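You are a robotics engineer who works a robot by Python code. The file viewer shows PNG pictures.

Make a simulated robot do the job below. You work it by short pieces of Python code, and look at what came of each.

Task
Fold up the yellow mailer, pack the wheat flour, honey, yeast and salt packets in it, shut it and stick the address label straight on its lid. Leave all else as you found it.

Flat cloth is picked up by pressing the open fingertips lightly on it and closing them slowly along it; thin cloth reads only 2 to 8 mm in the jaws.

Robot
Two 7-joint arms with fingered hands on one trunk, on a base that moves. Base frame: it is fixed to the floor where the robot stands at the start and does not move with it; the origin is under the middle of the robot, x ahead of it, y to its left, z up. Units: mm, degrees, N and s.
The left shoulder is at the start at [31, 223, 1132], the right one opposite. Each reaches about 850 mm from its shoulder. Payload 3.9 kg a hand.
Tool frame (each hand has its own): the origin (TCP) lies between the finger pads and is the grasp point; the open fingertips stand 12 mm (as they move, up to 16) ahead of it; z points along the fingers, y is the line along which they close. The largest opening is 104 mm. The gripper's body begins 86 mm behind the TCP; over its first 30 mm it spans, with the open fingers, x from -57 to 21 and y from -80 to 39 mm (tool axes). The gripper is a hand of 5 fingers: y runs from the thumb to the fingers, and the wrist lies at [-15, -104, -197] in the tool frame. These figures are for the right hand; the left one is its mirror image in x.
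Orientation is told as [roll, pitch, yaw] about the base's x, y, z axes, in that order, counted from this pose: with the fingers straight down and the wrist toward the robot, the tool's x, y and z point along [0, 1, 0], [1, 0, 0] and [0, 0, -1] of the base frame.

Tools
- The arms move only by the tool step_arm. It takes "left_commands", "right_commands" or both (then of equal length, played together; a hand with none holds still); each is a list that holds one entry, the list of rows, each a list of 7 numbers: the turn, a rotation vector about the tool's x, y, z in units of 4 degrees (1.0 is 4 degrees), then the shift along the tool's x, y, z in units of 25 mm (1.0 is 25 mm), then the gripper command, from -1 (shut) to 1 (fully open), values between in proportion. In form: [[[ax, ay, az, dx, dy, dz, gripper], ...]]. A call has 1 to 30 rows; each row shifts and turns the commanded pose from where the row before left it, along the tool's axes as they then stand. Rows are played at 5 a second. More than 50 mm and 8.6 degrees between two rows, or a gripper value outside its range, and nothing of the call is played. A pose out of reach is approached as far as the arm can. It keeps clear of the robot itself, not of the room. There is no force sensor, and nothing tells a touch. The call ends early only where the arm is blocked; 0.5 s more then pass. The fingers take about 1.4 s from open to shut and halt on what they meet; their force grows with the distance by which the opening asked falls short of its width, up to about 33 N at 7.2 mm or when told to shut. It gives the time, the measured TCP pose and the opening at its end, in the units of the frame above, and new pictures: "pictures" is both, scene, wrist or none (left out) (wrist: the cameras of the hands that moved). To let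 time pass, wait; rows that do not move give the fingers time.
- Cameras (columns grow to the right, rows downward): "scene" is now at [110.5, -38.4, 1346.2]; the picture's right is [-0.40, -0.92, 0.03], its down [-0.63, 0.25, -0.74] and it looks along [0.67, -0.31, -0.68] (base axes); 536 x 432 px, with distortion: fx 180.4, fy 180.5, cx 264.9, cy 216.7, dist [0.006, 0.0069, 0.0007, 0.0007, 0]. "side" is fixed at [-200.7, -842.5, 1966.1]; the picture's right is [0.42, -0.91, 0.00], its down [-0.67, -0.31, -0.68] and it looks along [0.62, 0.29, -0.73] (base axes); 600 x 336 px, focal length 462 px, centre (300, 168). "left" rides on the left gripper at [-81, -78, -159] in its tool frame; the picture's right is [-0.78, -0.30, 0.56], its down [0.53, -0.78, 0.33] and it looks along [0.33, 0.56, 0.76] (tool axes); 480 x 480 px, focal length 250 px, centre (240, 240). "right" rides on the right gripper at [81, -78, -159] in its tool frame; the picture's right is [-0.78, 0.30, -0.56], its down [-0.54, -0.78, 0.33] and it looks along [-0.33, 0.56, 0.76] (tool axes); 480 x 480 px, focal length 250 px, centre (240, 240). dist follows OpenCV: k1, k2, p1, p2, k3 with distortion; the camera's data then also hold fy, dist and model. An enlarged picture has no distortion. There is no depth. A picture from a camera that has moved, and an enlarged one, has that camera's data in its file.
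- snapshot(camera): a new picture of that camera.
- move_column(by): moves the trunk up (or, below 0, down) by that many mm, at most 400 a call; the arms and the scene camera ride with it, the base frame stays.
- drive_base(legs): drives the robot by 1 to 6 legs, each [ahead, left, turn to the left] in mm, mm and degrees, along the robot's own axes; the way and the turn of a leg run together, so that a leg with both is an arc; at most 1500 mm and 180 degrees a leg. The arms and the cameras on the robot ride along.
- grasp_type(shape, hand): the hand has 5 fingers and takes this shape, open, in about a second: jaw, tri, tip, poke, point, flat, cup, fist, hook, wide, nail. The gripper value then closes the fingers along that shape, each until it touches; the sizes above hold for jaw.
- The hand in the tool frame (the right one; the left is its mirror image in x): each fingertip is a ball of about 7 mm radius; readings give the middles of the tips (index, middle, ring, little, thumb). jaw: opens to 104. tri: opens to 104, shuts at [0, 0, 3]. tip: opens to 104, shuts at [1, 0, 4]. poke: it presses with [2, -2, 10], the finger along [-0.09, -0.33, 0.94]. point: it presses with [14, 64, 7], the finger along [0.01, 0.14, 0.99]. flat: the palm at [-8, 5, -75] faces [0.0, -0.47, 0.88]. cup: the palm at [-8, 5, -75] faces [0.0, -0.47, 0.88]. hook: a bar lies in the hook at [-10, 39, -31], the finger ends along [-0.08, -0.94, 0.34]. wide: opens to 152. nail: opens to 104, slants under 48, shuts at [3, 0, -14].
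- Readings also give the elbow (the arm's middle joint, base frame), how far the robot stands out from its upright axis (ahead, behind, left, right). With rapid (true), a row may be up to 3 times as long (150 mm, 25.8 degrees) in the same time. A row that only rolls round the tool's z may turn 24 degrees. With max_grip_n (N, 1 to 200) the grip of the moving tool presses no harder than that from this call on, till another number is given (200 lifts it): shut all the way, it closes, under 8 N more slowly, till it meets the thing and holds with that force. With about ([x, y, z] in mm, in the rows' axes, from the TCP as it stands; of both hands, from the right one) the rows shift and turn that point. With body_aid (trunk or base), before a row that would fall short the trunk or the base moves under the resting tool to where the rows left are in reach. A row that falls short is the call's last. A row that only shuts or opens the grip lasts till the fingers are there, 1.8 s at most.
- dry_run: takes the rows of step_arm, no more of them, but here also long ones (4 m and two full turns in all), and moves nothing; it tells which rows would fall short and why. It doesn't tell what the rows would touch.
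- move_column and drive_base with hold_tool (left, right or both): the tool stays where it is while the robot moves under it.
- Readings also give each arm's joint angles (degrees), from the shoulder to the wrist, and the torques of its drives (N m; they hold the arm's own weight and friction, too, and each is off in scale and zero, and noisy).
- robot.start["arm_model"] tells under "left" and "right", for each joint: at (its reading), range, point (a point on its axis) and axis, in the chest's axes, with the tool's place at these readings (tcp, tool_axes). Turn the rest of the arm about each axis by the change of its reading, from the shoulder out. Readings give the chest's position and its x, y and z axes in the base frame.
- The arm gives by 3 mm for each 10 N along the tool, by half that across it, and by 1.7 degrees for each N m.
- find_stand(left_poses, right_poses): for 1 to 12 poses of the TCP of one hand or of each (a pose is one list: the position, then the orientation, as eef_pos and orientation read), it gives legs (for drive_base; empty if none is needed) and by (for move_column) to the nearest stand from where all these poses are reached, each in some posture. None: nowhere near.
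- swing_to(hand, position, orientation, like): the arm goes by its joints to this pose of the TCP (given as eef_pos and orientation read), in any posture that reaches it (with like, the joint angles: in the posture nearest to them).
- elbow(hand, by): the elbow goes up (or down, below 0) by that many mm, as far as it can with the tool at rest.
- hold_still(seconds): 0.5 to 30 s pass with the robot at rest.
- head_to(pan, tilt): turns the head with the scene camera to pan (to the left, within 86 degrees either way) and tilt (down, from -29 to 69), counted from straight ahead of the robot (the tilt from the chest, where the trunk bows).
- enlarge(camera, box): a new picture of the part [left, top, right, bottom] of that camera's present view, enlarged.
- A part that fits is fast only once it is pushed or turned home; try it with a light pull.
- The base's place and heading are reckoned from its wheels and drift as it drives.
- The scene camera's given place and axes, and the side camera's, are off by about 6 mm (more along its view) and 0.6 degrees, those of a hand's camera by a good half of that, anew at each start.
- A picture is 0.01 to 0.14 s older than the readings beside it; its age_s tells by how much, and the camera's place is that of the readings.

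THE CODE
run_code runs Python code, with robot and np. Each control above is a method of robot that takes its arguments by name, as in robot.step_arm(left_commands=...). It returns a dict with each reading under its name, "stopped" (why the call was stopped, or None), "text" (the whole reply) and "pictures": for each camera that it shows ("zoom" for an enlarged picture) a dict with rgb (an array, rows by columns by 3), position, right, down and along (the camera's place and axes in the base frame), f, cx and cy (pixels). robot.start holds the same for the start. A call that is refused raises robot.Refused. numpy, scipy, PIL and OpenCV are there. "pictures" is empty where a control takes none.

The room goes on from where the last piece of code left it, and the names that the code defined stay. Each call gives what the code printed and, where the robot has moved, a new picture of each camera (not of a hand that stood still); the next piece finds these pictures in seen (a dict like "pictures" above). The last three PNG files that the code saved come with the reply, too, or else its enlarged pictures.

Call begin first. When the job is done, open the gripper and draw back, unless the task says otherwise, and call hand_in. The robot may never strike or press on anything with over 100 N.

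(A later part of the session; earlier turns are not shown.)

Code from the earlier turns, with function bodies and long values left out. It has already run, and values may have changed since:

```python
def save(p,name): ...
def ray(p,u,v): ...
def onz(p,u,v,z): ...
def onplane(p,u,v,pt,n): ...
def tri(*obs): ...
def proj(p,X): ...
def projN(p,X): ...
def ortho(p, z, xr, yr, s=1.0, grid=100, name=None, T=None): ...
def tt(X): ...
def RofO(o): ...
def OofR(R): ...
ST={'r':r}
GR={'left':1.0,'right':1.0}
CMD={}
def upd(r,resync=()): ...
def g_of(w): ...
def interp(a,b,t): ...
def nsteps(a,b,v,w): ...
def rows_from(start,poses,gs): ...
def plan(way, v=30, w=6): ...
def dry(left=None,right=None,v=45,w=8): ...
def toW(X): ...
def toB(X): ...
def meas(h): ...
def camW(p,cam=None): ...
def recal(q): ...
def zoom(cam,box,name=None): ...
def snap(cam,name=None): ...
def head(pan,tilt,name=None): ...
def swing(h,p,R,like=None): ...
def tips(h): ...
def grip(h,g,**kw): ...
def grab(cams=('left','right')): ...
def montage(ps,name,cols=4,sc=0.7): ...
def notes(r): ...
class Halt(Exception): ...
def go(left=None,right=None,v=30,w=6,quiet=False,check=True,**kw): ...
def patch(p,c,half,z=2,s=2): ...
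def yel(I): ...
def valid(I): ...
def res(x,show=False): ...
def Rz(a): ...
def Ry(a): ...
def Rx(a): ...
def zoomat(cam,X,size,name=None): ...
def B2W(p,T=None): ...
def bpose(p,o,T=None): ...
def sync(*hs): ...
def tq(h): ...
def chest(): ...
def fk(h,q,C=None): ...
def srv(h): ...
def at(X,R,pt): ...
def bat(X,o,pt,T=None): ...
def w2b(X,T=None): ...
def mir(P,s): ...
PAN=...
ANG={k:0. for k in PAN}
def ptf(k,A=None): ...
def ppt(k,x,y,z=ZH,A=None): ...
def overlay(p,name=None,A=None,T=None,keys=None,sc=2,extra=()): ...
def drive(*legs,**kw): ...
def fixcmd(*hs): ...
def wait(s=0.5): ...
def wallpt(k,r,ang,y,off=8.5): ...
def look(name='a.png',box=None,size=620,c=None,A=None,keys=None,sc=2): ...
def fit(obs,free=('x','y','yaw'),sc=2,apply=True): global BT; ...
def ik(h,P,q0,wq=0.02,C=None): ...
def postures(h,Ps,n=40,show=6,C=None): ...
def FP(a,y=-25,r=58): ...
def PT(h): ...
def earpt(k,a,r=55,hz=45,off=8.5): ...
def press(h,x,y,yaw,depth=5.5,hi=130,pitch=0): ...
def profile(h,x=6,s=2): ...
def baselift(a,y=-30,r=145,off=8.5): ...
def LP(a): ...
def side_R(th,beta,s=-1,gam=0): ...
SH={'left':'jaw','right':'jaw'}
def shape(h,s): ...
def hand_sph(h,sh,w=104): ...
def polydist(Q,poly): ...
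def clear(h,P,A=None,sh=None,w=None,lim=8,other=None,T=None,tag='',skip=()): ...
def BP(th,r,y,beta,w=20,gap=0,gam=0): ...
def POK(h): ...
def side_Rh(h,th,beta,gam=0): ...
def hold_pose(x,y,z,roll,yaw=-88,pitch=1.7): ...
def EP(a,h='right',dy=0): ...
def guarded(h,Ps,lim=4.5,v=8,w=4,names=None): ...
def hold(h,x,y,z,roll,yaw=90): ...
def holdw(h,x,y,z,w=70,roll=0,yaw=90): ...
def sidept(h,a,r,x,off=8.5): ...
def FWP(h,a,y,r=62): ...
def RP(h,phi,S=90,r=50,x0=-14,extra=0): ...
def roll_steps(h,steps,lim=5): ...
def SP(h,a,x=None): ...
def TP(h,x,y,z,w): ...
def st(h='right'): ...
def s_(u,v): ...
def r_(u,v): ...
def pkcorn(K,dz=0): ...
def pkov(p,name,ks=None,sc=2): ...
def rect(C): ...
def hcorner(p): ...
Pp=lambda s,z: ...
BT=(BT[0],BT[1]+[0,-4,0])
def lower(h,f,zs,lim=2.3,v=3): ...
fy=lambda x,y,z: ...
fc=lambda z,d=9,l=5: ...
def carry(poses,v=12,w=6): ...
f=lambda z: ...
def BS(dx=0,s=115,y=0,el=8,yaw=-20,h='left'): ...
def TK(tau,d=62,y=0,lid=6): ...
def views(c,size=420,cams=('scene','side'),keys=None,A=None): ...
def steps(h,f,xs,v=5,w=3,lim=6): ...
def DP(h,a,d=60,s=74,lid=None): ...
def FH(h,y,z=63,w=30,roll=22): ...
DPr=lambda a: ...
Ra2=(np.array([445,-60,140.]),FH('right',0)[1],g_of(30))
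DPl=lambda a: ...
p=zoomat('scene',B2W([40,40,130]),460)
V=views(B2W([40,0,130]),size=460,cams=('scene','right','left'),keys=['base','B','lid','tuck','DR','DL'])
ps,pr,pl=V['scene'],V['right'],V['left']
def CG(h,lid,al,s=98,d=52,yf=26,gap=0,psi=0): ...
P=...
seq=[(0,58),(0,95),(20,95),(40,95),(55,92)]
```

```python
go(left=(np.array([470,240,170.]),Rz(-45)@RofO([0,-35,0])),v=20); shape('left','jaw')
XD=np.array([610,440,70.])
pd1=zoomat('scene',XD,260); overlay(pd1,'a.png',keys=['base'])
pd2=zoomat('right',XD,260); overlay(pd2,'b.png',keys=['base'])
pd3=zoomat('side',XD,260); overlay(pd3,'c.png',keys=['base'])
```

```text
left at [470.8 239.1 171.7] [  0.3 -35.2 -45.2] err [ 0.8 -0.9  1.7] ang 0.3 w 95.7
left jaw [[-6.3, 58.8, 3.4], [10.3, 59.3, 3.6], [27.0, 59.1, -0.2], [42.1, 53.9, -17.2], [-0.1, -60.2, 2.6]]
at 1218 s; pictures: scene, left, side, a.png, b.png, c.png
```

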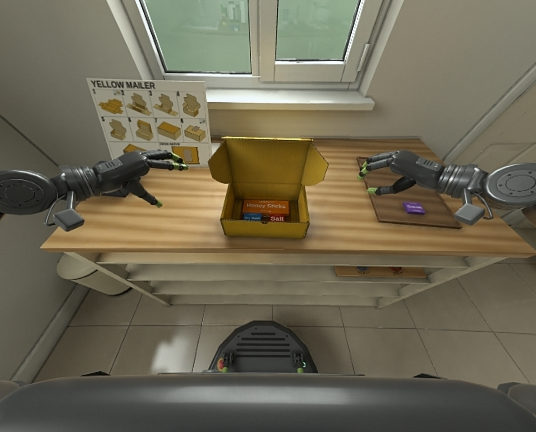

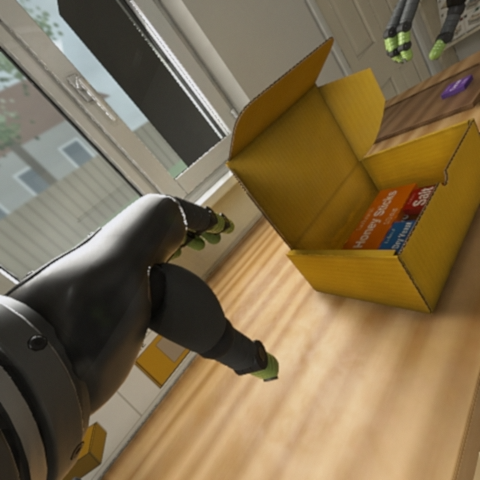

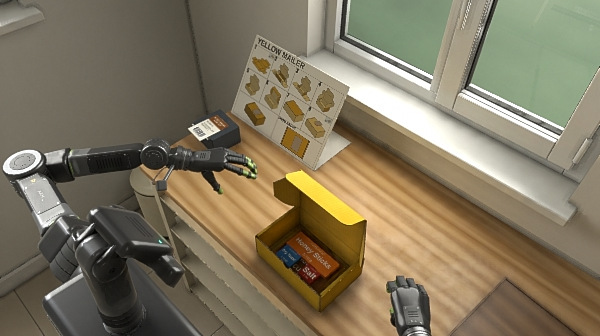

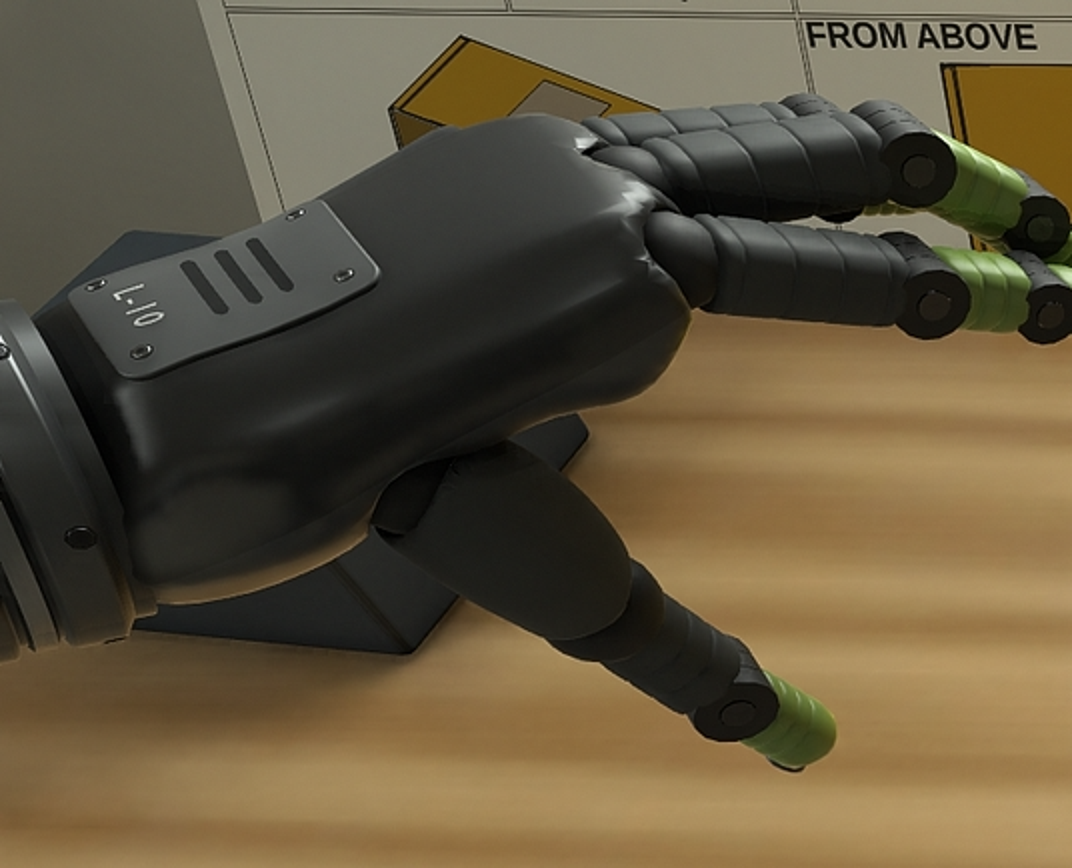

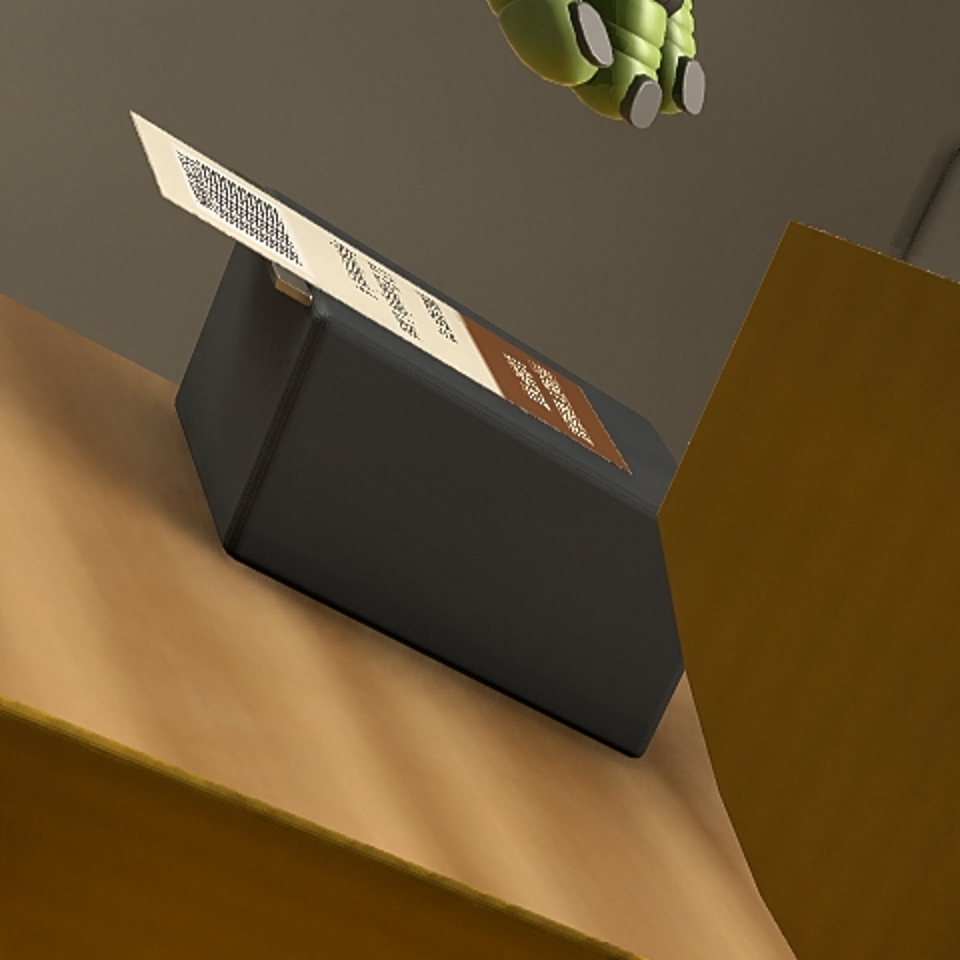

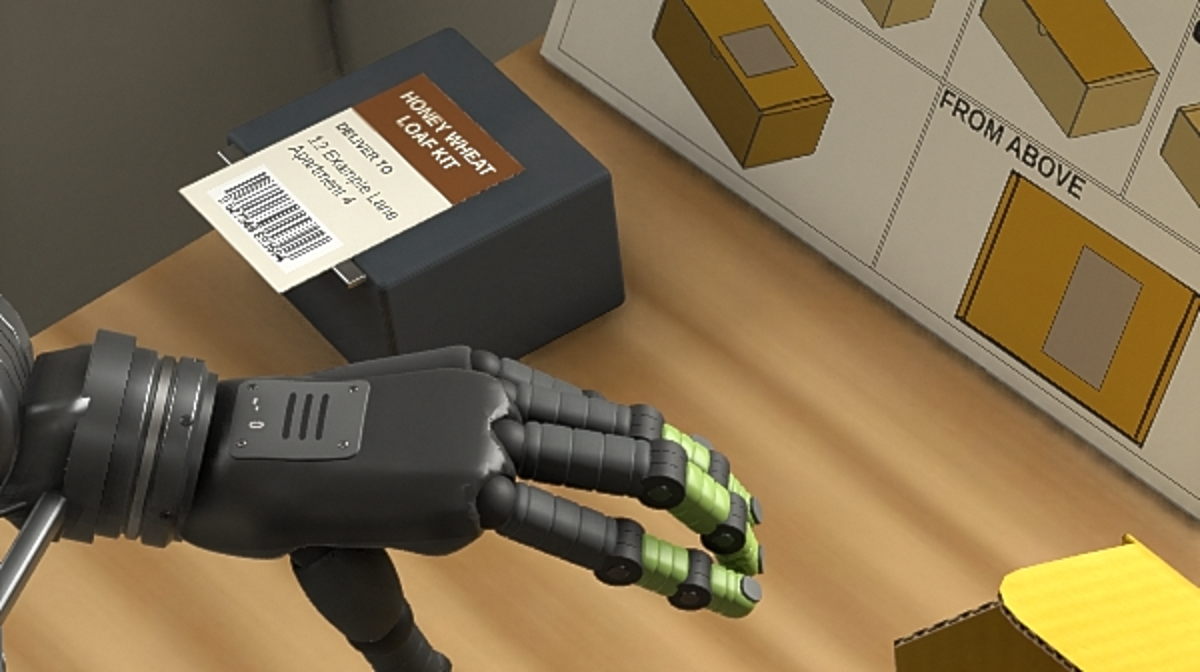

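```python
b1=onz(pd2,*r_(228,553),0); b2=onz(pd2,*r_(640,758),0); b3=onz(pd2,*r_(176,405),0); print(b1,b2,b3,onz(pd1,*r_(412,654),0),onz(pd1,*r_(590,436),0))
o,d=ray(pd2,*r_(322,318)); t=((b1-o)[:2]@d[:2])/(d[:2]@d[:2]); zt=(o+d*t)[2]; print('top',zt)
print([onz(pd2,*r_(*uv),zt+1).round(1) for uv in [(163,196),(130,110),(577,382),(632,474)]])
def CG(h,lid,al,s=108,d=45,yf=26,gap=0,psi=15,al0=95,out=0):
    sg=1 if h=='left' else -1; k='DL' if sg==1 else 'DR'
    A={**ANG,'lid':lid,'DL':al,'DR':al}; A0={**A,k:al0}
    t0=ppt(k,161.5+s,sg*(112+d),-6.5,A0); f=ppt('lid',161.5+s,sg*(112-yf),-6.5,A)
    yv=f-t0; L=np.linalg.norm(yv); yv/=L; L+=gap
    sv=ptf('lid',A)[0][:,0]; xv=-sg*sv; zv=np.cross(xv,yv)
    R=np.c_[xv,yv,zv]@Ry(sg*psi)
    t=ppt(k,161.5+s,sg*(112+d),-6.5,A)+[0,sg*out,0]
    return bat(t,R,[0,-L/2,3.3])+(g_of(L-15),),A
for h in ('right','left'):
  for lid,al in [(-4,50),(-4,95),(30,95),(52,92)]:
        P,A=CG(h,lid,al); print(lid,al,w2b(P[0]),round((P[2]+1)*52),P[0]+P[1]@[-15 if h=='right' else 15,-104,-197]); clear(h,P,A,sh='jaw')
seq=[(-4,50),(-4,95),(20,95),(40,95),(52,92)]
for h in ('right','left'):
    Q=postures(h,[CG(h,*x)[0] for x in seq],show=3); print(ST['r'][h+'_joint angles'])
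    print(fk(h,Q[0][-1],chest())[3][3:].round())
```

```text
[589.7 511.6   0. ] [696.7 500.6   0. ] [602.8 628.2   0. ] [589.  510.2   0. ] [693.8 497.8   0. ]
top 71.48472464408516
[array([560.6, 541.7,  72.5]), array([569.7, 620.3,  72.5]), array([684.5, 610.5,  72.5]), array([675.1, 529.8,  72.5])]
-4 50 [  72.6 -134.8  192.7] 46 [ 567.1 -361.4  229.2]
 {'thtip/DR': -0.6}
-4 95 [  56.4 -103.8  192.7] 46 [ 552.1 -329.8  229.2]
 {'idxtip/lid': -1.1, 'thtip/DR': -1.1, 'midtip/lid': 1.2, 'ringtip/lid': 5.0}
30 95 [  -1.6 -103.8  164.6] 46 [ 473.  -326.8  197.3]
 {'idxtip/lid': -1.1, 'thtip/DR': -1.1, 'midtip/lid': 1.2, 'ringtip/lid': 5.0}
52 92 [ -26.3 -106.2  130.8] 46 [ 437.3 -327.8  154.9]
 {'thtip/DR': -1.1, 'idxtip/lid': -0.9, 'midtip/lid': 1.5, 'ringtip/lid': 5.3}
-4 50 [ 72.6 134.8 192.7] 46 [593.8 348.2 229.2]
 {'thtip/DL': -0.6}
-4 95 [ 56.4 103.8 192.7] 46 [576.4 317.8 229.2]
 {'idxtip/lid': -1.1, 'thtip/DL': -1.1, 'midtip/lid': 1.2, 'ringtip/lid': 5.0}
30 95 [ -1.6 103.8 164.6] 46 [497.4 320.8 197.3]
 {'idxtip/lid': -1.1, 'thtip/DL': -1.1, 'midtip/lid': 1.2, 'ringtip/lid': 5.0}
52 92 [-26.3 106.2 130.8] 46 [461.8 324.5 154.9]
 {'thtip/DL': -1.1, 'idxtip/lid': -0.9, 'midtip/lid': 1.5, 'ringtip/lid': 5.3}
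mg 40 [ 59.  37. -32.  71. 121. -73.  15.] [ 26.  39. -15. 104. 119. -55. -36.] elbow [ 280. -409.  142.]
mg 40 [ 59.  38. -33.  71. 122. -72.  15.] [ 26.  40. -16. 104. 120. -54. -37.] elbow [ 280. -411.  145.]
mg 34 [ 55.  30. -18.  71. 108. -81.  19.] [ 24.  27.  -4. 104. 107. -66. -31.] elbow [ 286. -377.  115.]
[42.6, 86.7, -39.1, 116.7, 127.1, -24.9, -42.2]
[[ 167. -420.   51.]
 [ 261. -398.   75.]
 [ 437. -328.  155.]
 [ 453. -276.  155.]]
mg 39 [ 63.  33. -35.  64. 122. -76.  12.] [ 31.  37. -18. 100. 120. -58. -38.] elbow [304. 395. 151.]
mg 38 [ 65.  35. -41.  64. 126. -74.  11.] [ 33.  40. -23. 100. 125. -55. -41.] elbow [303. 403. 162.]
mg 37 [ 62.  32. -33.  64. 120. -78.  13.] [ 30.  35. -16. 100. 118. -60. -37.] elbow [305. 391. 148.]
[37.7, 87.1, -34.0, 124.4, 112.4, -20.9, -26.2]
[[191. 418.  53.]
 [285. 395.  77.]
 [462. 325. 155.]
 [473. 271. 155.]]
at 1218 s; pictures: none, as the robot has not moved
```

```python
CGk=dict(psi=10)
def both(f,**kw): 
    return dict(left=f('left'),right=f('right'))
L0=CG('left',-4,50,out=90,**CGk)[0]; R0_=CG('right',-4,50,out=90,**CGk)[0]
L1=CG('left',-4,50,out=12,**CGk)[0]; R1=CG('right',-4,48,out=12,**CGk)[0]
for h,P in (('left',L0),('right',R0_),('left',L1),('right',R1)): clear(h,P,sh='jaw',lim=20,tag=h)
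for k in (0.25,0.5,0.75):
    for h,P in (('left',L0),('right',R0_)): clear(h,interp(CMD[h],P[:2],k)+(g_of(70),),sh='jaw',lim=20,tag=h+str(k))
dry(left=[L0,L1]+[CG('left',*x,**CGk)[0] for x in seq],right=[R0_,R1]+[CG('right',*x,**CGk)[0] for x in seq])
```

```text
left {}
right {}
left {'thtip/DL': 14.3, 'idxtip/lid': 19.3, 'idxtip/DL': 19.3}
right {'thtip/DR': 10.6, 'th/DR': 19.6}
left0.25 {}
right0.25 {}
left0.5 {}
right0.5 {}
left0.75 {}
right0.75 {}
every row is in reach
left fingertips at the last pose, as now bent (base frame): [[461.0, -527.0, 1024.0], [475.0, -531.0, 1016.0], [490.0, -531.0, 1010.0], [509.0, -517.0, 1008.0], [434.0, -452.0, 936.0]]
right fingertips at the last pose, as now bent (base frame): [[382.0, -674.0, 998.0], [395.0, -682.0, 990.0], [407.0, -693.0, 983.0], [417.0, -709.0, 983.0], [358.0, -690.0, 963.0]]
at 1218 s; pictures: scene, side
```

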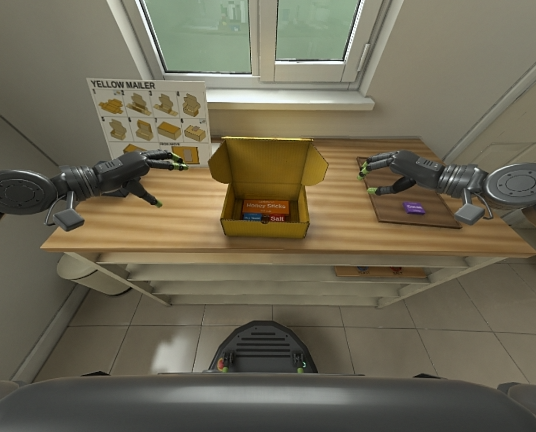

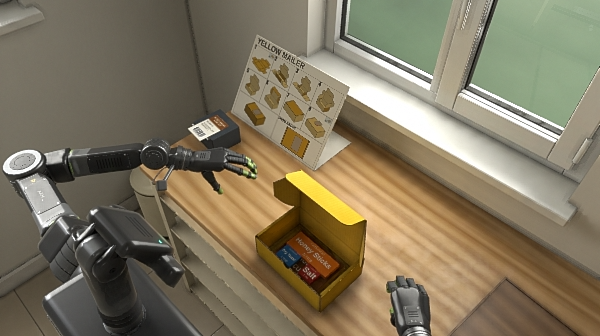

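```python
go(left=L0,right=R0_,v=20); fixcmd()
go(left=L1,right=R1,v=12); fixcmd()
def steps2(xs,v=5,w=3,lim=6,**kw):
    for x in xs:
        PL,A=CG('left',*x,**{**CGk,**kw}); PR,_=CG('right',*x,**{**CGk,**kw})
        go(left=PL,right=PR,v=v,w=w,quiet=True); ANG.update(A)
        e=[meas(h)[0]-CMD[h][0] for h in ('left','right')]
        print(x,e[0],e[1],tq('left')[:5],tq('right')[:5],ST['r']['left_width'],ST['r']['right_width'])
        if max(np.linalg.norm(e,axis=1))>lim: print('LOAD'); return False
steps2([(-4,55),(-3,70),(-2,84),(-2,96)])
print([toW(ST['r'][h+'_elbow']) for h in ('left','right')])
V=views(B2W([40,0,130]),size=400,cams=('scene','right','left'),keys=['base','B','lid','tuck','DR','DL'])
```

```text
left at [585.  218.8 190.3] [-80.    0.1 -31.4] err [ 0.5  0.6 -2.1] ang 0.1 w 45.7
right at [ 569.8 -230.8  193.4] [80.1  0.  27.1] err [2.2 0.3 1. ] ang 0.1 w 46.7
left at [582.7 141.3 193.1] [-80.    0.1 -31.4] err [1.1 1.  0.7] ang 0.1 w 45.7
right at [ 572.7 -154.3  190. ] [80.1  0.  27.1] err [ 0.9 -0.1 -2.4] ang 0.1 w 46.7
(-4, 55) [ 1.5 -0.2  0.1] [ 1.2 -1.2  0.8] [16.8  0.6  3.4  5.9  0.7] [15.3  3.3  6.4  3.   1. ] 46.1 46.5
(-3, 70) [ 0.1 -1.1  0. ] [0.9 0.  0.4] [16.6  0.6  3.5  6.1  0.7] [15.7  3.9  6.5  3.1  1. ] 46.6 46.1
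(-2, 84) [ 1.8  0.2 -0. ] [ 1.6 -0.3 -0.4] [16.4  0.3  3.5  5.9  0.7] [14.6  3.7  6.3  3.1  0.8] 47.6 46.5
(-2, 96) [ 1.3 -1.7  0.2] [ 2.1 -0.7 -1.8] [16.7 -0.3  3.4  5.7  0.7] [14.9  2.6  6.2  3.7  1. ] 46.4 46.3
[array([290.7, 415.6, 152.4]), array([ 264.7, -438.5,  161.8])]
at 1229 s; pictures: scene, right, left, side, a.png, b.png, c.png
```

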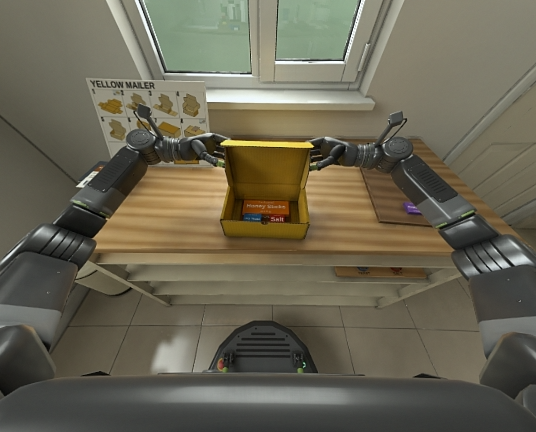

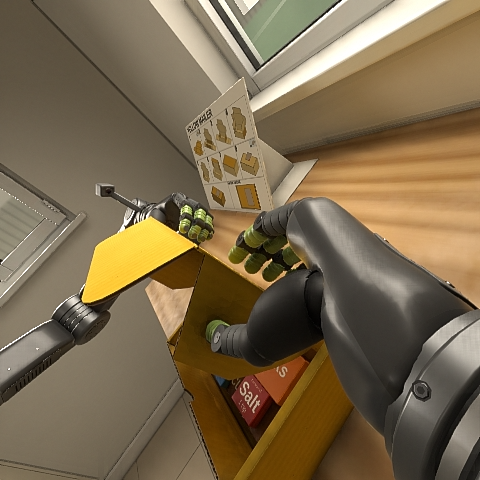

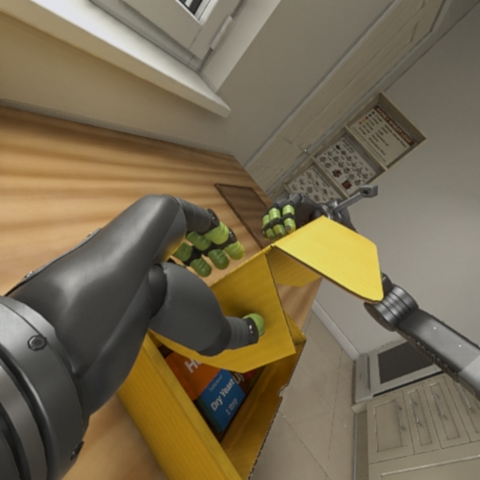

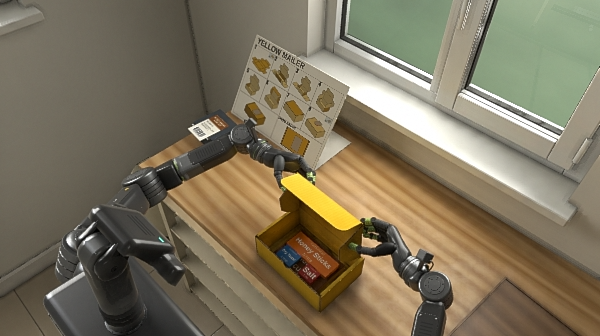

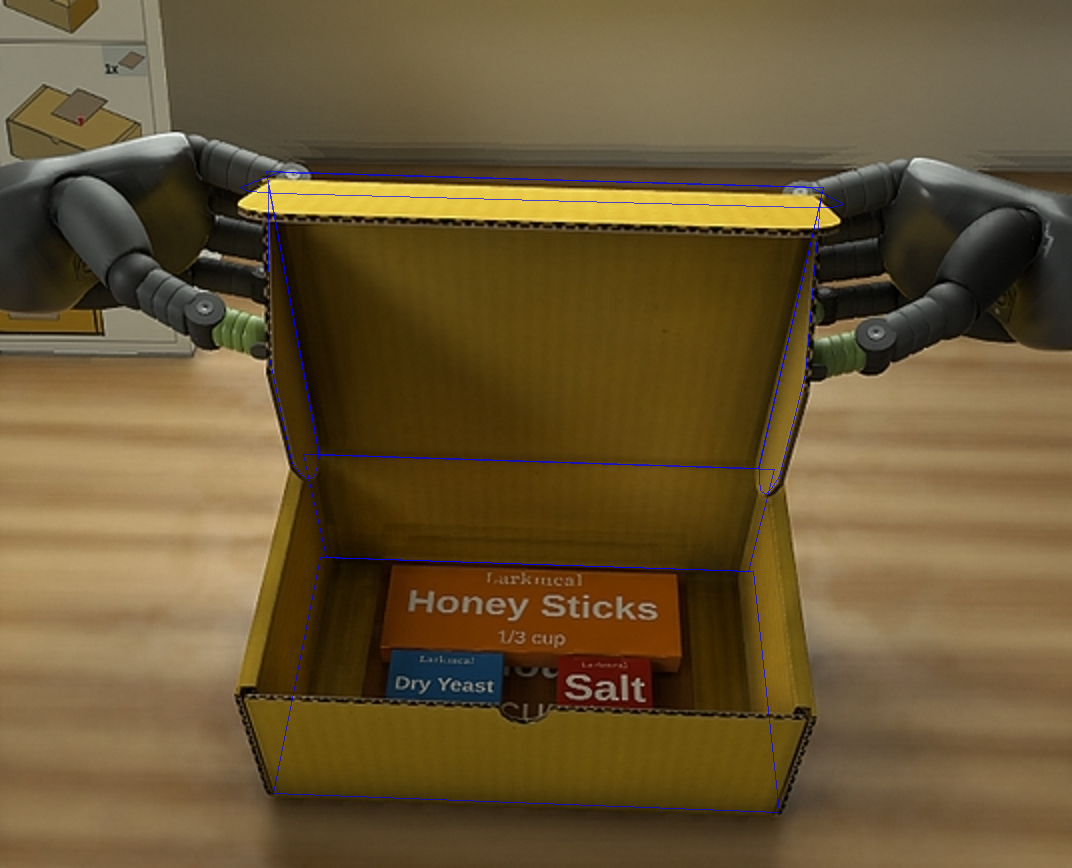

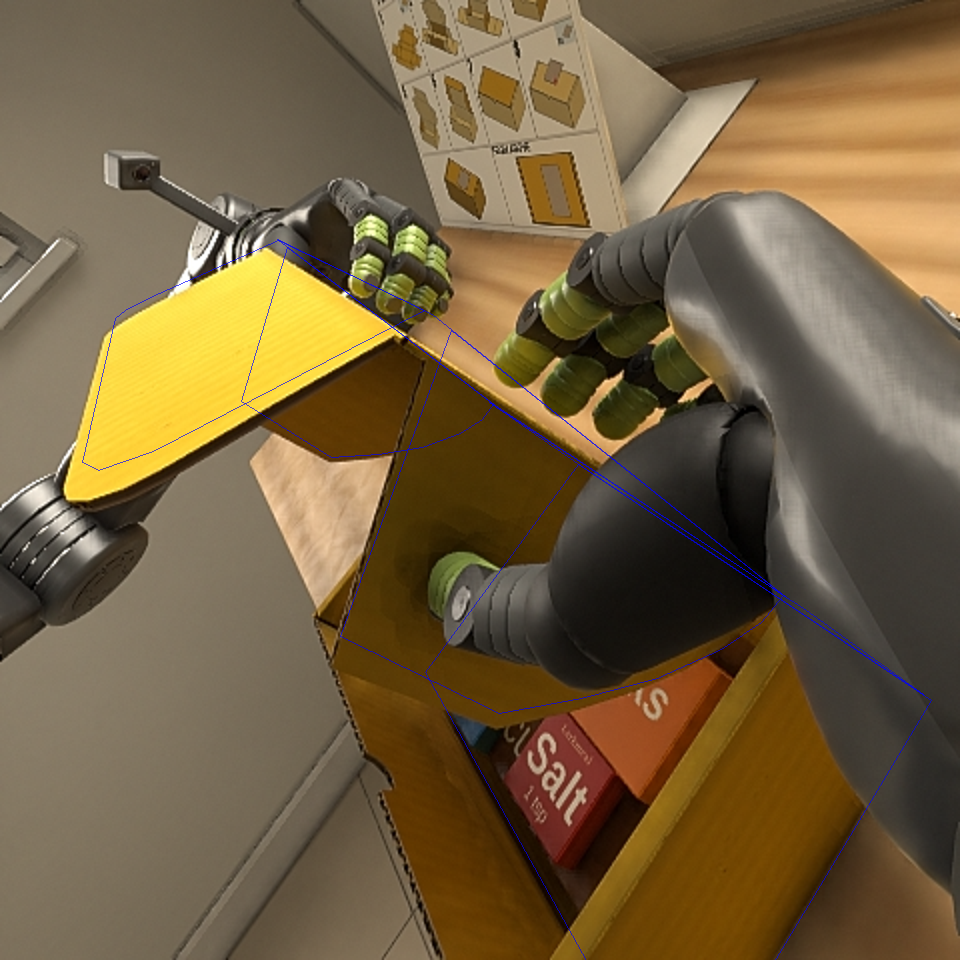

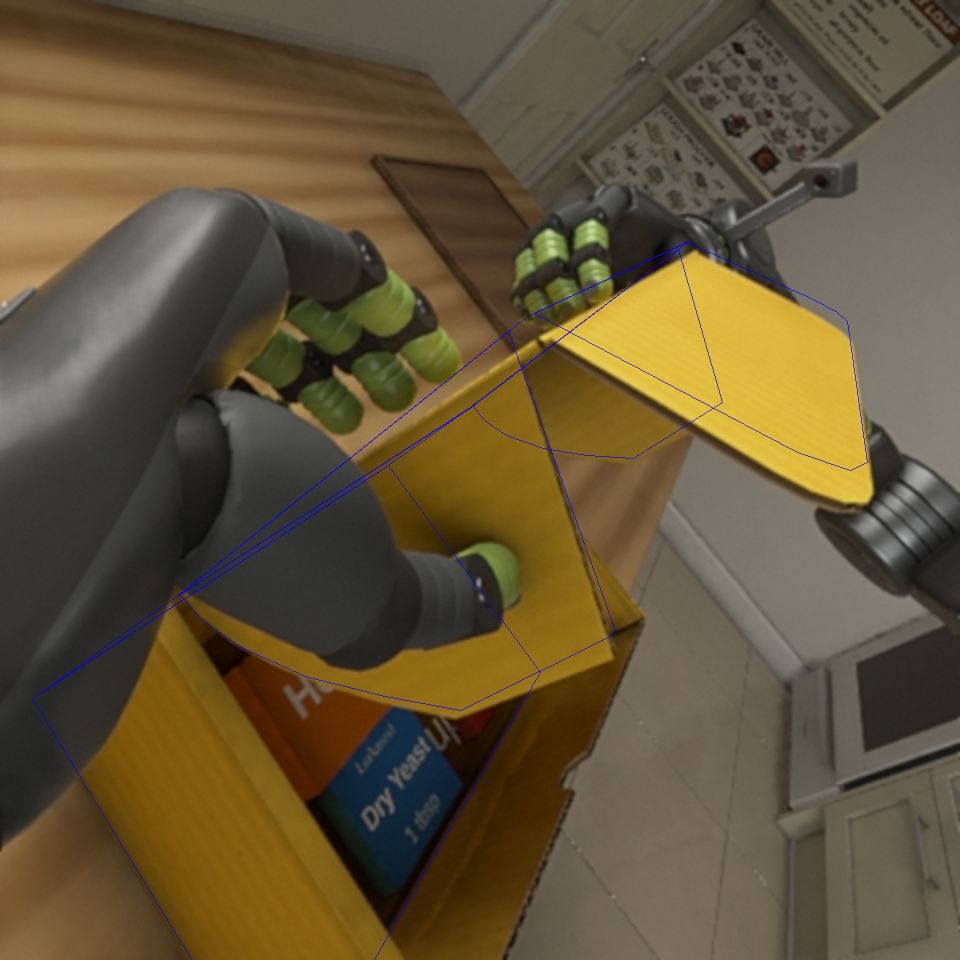

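```python
print(ANG, BT)
for h in ('left','right'):
    print(h, meas(h), GR[h], SH[h])
```

```text
{'base': 0.0, 'F': 89, 'B': np.float64(93.90578267643787), 'lid': -2, 'tuck': np.float64(63.721429529608855), 'FL': 90, 'BL': 90, 'SL': 90, 'PL': 90, 'IL': 90, 'DL': 96, 'FR': 90, 'BR': 90, 'SR': 90, 'PR': 90, 'IR': 90, 'DR': 96} (array([[ 1.,  0.,  0.],
       [-0.,  1.,  0.],
       [ 0.,  0.,  1.]]), array([503.5,  -3.7,   0. ]))
left (array([561.2,  95.6, 191.9]), array([[ 0.1,  0.9, -0.5],
       [ 0.2, -0.5, -0.8],
       [-1. ,  0. , -0.2]])) -0.10801672677829743 jaw
right (array([ 554.3, -109.3,  189.9]), array([[-0.1,  0.9, -0.4],
       [ 0.2,  0.5,  0.9],
       [ 1. ,  0. , -0.2]])) -0.10801672677829743 jaw
at 1229 s; pictures: none, as the robot has not moved
```

```python
np.set_printoptions(precision=1,suppress=True)
print(np.degrees(np.arctan2(BT[0][1,0],BT[0][0,0])))
steps2([(5,96),(10,96),(15,96)])
print(ST['r']['left_elbow'] if 'left_elbow' in ST['r'] else [k for k in ST['r']])
V=views([520,-4,130],420,cams=('scene','side'))
```

```text
-2.1539400774685467
(5, 96) [ 0.8 -0.1 -0.1] [ 1.6  1.1 -1.1] [16.1  0.2  3.4  5.7  0.7] [14.7  2.7  6.4  2.8  1. ] 46.9 45.8
(10, 96) [ 0.5 -1.   1. ] [ 1.6 -0.8 -0.9] [15.4  0.3  3.5  5.5  0.6] [14.4  3.4  6.4  3.   0.9] 47.1 47.4
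(15, 96) [ 1.  -2.   0.6] [0.3 0.4 0.1] [15.1  0.7  3.5  5.3  0.7] [13.   4.3  6.2  3.   0.8] 47.6 45.3
[350.9, -105.8, 982.7]
at 1232 s; pictures: scene, right, left, side, a.png, b.png
```

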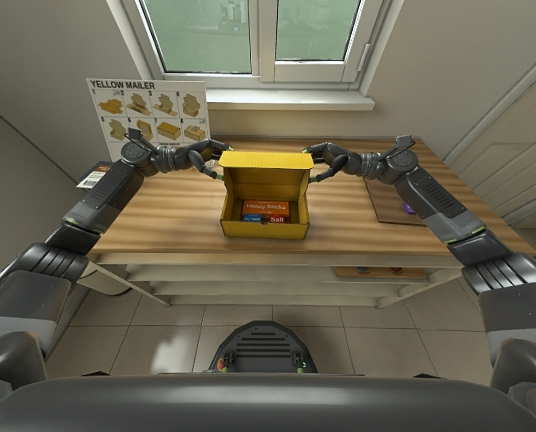

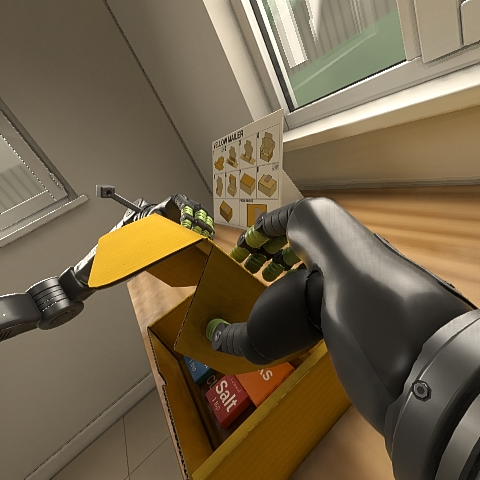

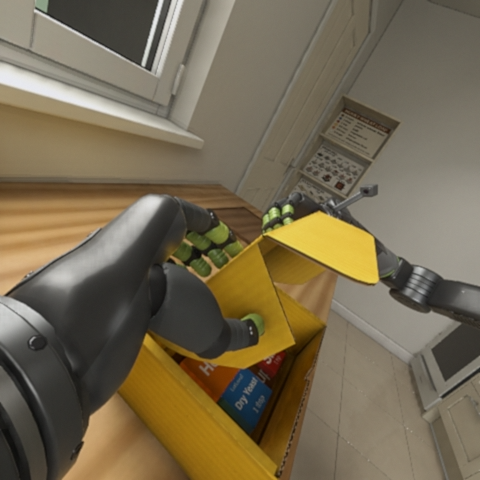

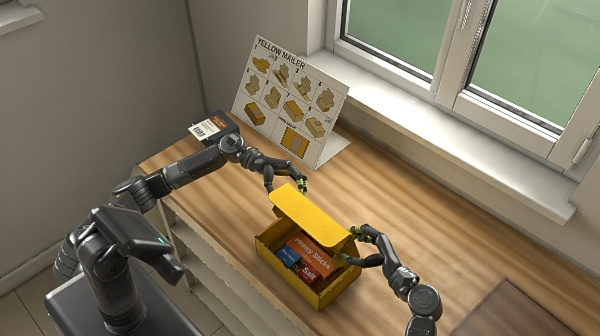

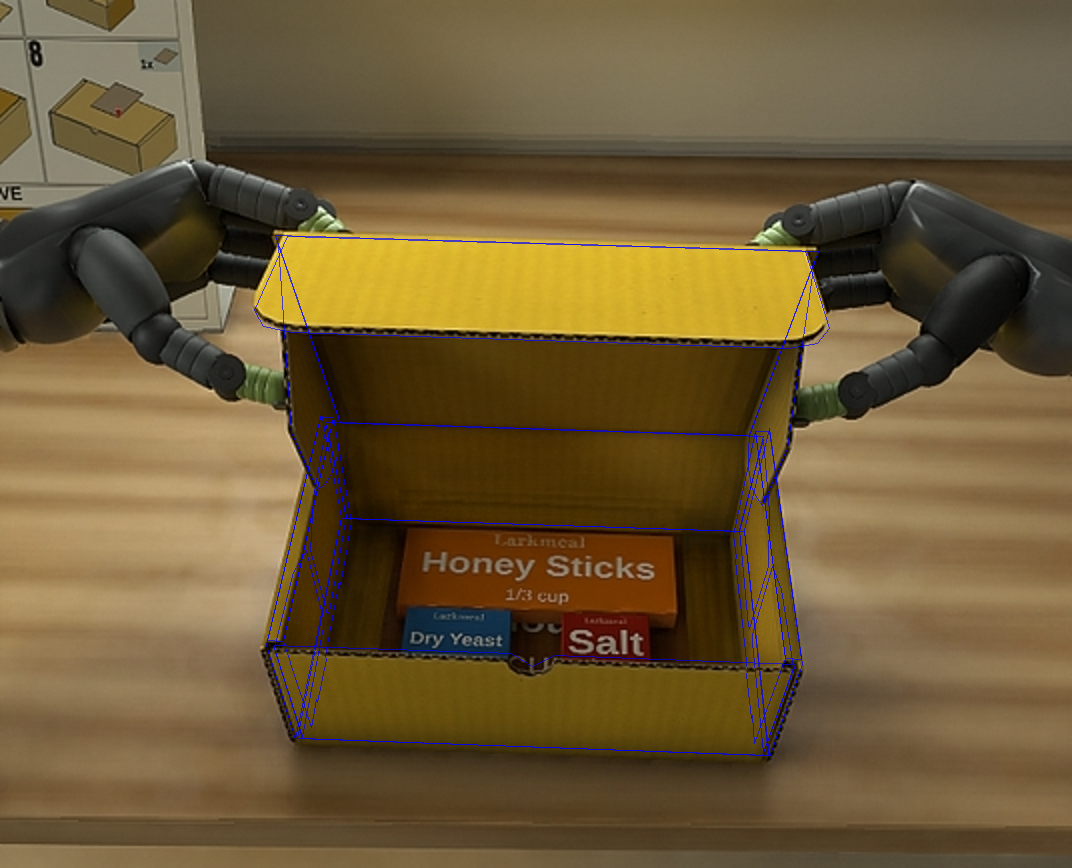

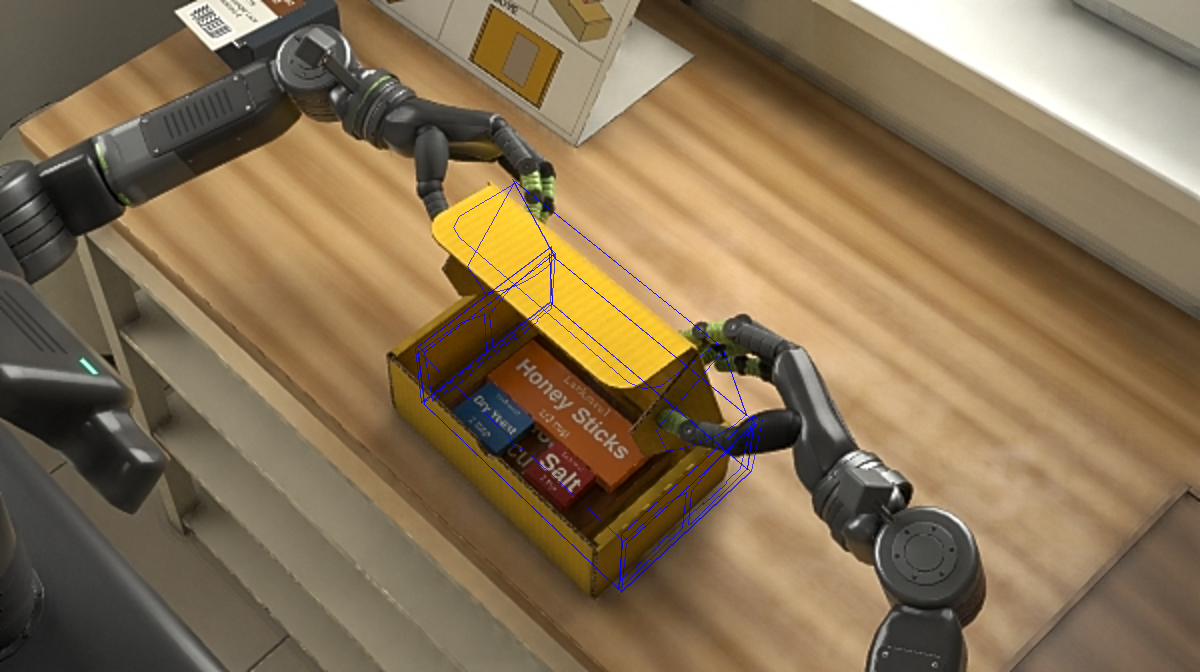

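```python
steps2([(20,96),(26,96),(32,95)])
V=views([520,-4,110],380,cams=('scene','side'))
```

```text
(20, 96) [ 0.2  0.5 -0.5] [-0.1 -1.3  0.3] [14.3  1.2  3.5  5.8  0.7] [13.1  4.2  6.7  3.5  0.9] 45.3 47.3
(26, 96) [ 0.1 -0.5  2.9] [ 1.  -1.2 -0.3] [14.2  1.7  3.4  6.2  0.6] [12.9  4.6  5.8  2.8  0.6] 47.0 45.0
(32, 95) [0.2 0.9 1.3] [ 1.2 -0.1  0.9] [14.2  2.   3.1  5.2  0.5] [12.5  4.7  5.7  3.3  0.7] 46.8 46.0
at 1235 s; pictures: scene, right, left, side, a.png, b.png
```

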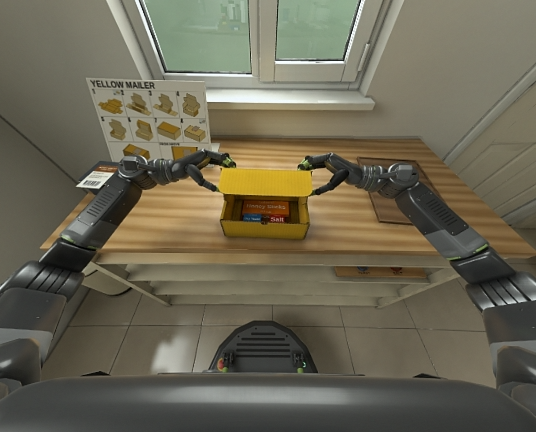

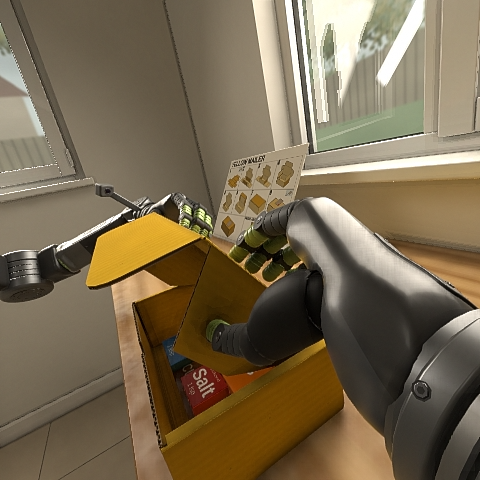

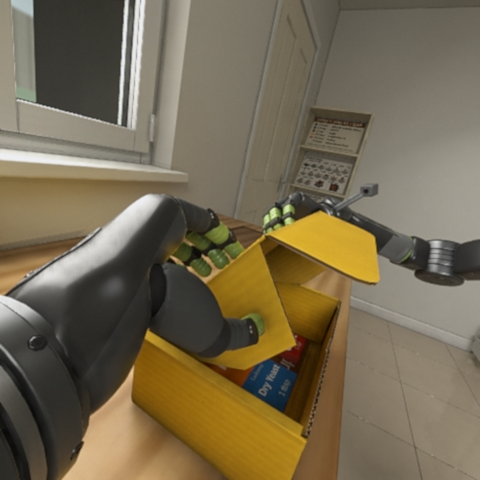

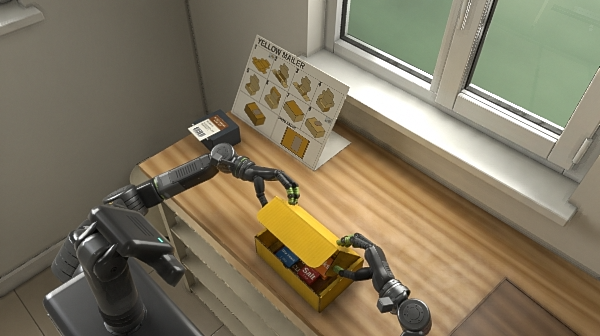

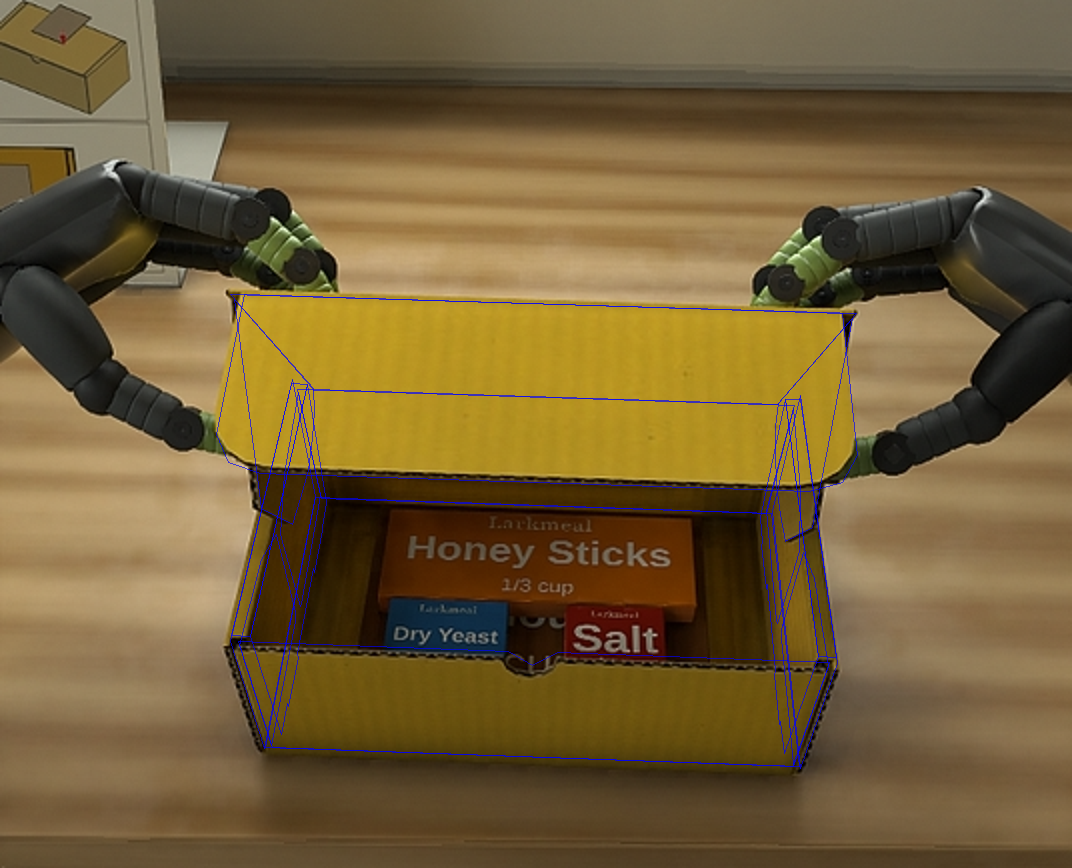

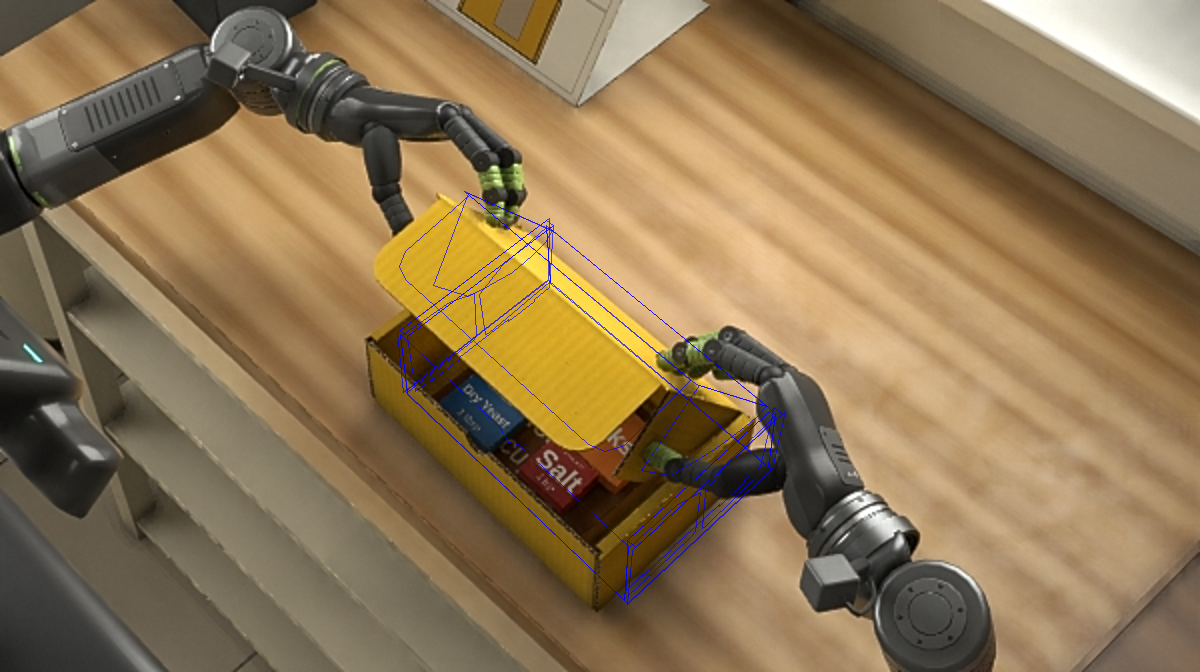

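```python
for lid in (38,44,48,52,56):
    for h in ('left','right'):
        P,A=CG(h,lid,94,psi=10); clear(h,P,A,lim=12,tag=(h,lid),skip=('lid','DL','DR'))
    print('  tuck tip',ppt('tuck',316+77,0,0,A),'flap pts',[ppt('DL',x,y,0,A) for x,y in PAN['DL'][3]])
print(PAN['DL'][3]); print(PAN['tuck'][3]); print(PAN['F'][3])
```

```text
('left', 38) {}
('right', 38) {}
  tuck tip [-104.4    0.   179.5] flap pts [array([ 72.3, 113.5,  84.9]), array([ 63.5, 112.7,  78.3]), array([ 48.4, 111.8,  74.2]), array([ 25. , 110.5,  73.3]), array([ -0.2, 109.4,  77.5]), array([-24.6, 108.4,  83.8]), array([-61.4, 108.4, 124.8]), array([-25.9, 113.5, 194.3])]
('left', 44) {}
('right', 44) {}
  tuck tip [-113.4    0.   160.4] flap pts [array([ 72.2, 113.5,  84.7]), array([ 64.1, 112.7,  77.3]), array([ 49.5, 111.8,  71.6]), array([ 26.4, 110.5,  68.3]), array([  0.8, 109.4,  69.9]), array([-24.1, 108.4,  73.6]), array([-64.9, 108.4, 110.5]), array([-36.9, 113.5, 183.3])]
('left', 48) {}
('right', 48) {}
  tuck tip [-118.3    0.   147.2] flap pts [array([ 72.1, 113.5,  84.7]), array([ 64.6, 112.7,  76.6]), array([ 50.5, 111.8,  70. ]), array([ 27.6, 110.5,  65.1]), array([  2. , 109.4,  64.9]), array([-23.2, 108.4,  66.8]), array([-66.4, 108.4, 100.8]), array([-43.6, 113.5, 175.3])]
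('left', 52) {}
('right', 52) {}
  tuck tip [-122.2    0.   133.7] flap pts [array([ 72.1, 113.5,  84.6]), array([ 65.1, 112.7,  76. ]), array([ 51.5, 111.8,  68.4]), array([ 29. , 110.5,  61.9]), array([  3.5, 109.4,  59.9]), array([-21.7, 108.4,  60.1]), array([-67.3, 108.4,  91. ]), array([-49.7, 113.5, 167. ])]
('left', 56) {'thtip/PL': 5.9, 'thtip/IL': 6.0, 'thtip/SL': 7.1, 'th/SL': 8.9, 'th/PL': 8.9, 'thtip/FL': 10.0, 'th/IL': 11.8}
('right', 56) {'thtip/PR': 5.9, 'thtip/IR': 6.0, 'thtip/SR': 7.1, 'th/SR': 8.9, 'th/PR': 8.9, 'thtip/FR': 10.0, 'th/IR': 11.8}
  tuck tip [-125.2    0.   119.9] flap pts [array([ 72. , 113.5,  84.5]), array([ 65.7, 112.7,  75.5]), array([ 52.6, 111.8,  66.9]), array([ 30.6, 110.5,  58.9]), array([  5.3, 109.4,  55.1]), array([-19.9, 108.4,  53.6]), array([-67.4, 108.4,  81.1]), array([-55.2, 113.5, 158.2])]
[(163, 112), (164, 123), (171, 137), (186, 155), (206, 171), (227, 185), (282, 185), (310, 112)]
[(316, -107), (378, -107), (389, -101), (393, -90), (393, 90), (389, 101), (378, 107), (316, 107)]
[(-79, -120), (-162.5, -120), (-162.5, -10), (-153, 0), (-162.5, 10), (-162.5, 120), (-79, 120)]
at 1235 s; pictures: none, as the robot has not moved
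```

```python
steps2([(38,95),(44,94),(48,93),(52,93)])
print(ST['r']['left_elbow'],ST['r']['right_elbow'])
V=views([510,-4,100],380,cams=('scene','side'))
```

```text
(38, 95) [0.5 0.4 1.5] [ 1.1 -0.   0.6] [14.   1.6  2.9  6.2  0.6] [11.8  5.   5.7  3.3  0.8] 43.7 47.1
(44, 94) [ 0.6 -0.1  1.8] [1.  0.1 0.2] [13.7  1.9  3.1  5.9  0.6] [10.9  5.5  5.4  3.7  0.7] 47.0 45.6
(48, 93) [ 0.1 -0.5  1.6] [-0.3  0.6  0.2] [13.1  2.5  3.1  6.2  0.6] [10.8  5.5  5.6  3.9  0.7] 45.9 47.0
(52, 93) [-0.2 -0.1  0.9] [1.5 0.9 0.3] [12.8  1.6  3.1  6.8  0.5] [10.5  5.6  5.1  3.6  0.7] 45.8 46.6
[297.4, -82.3, 929.3] [-17.9, -914.0, 944.2]
at 1240 s; pictures: scene, right, left, side, a.png, b.png
```

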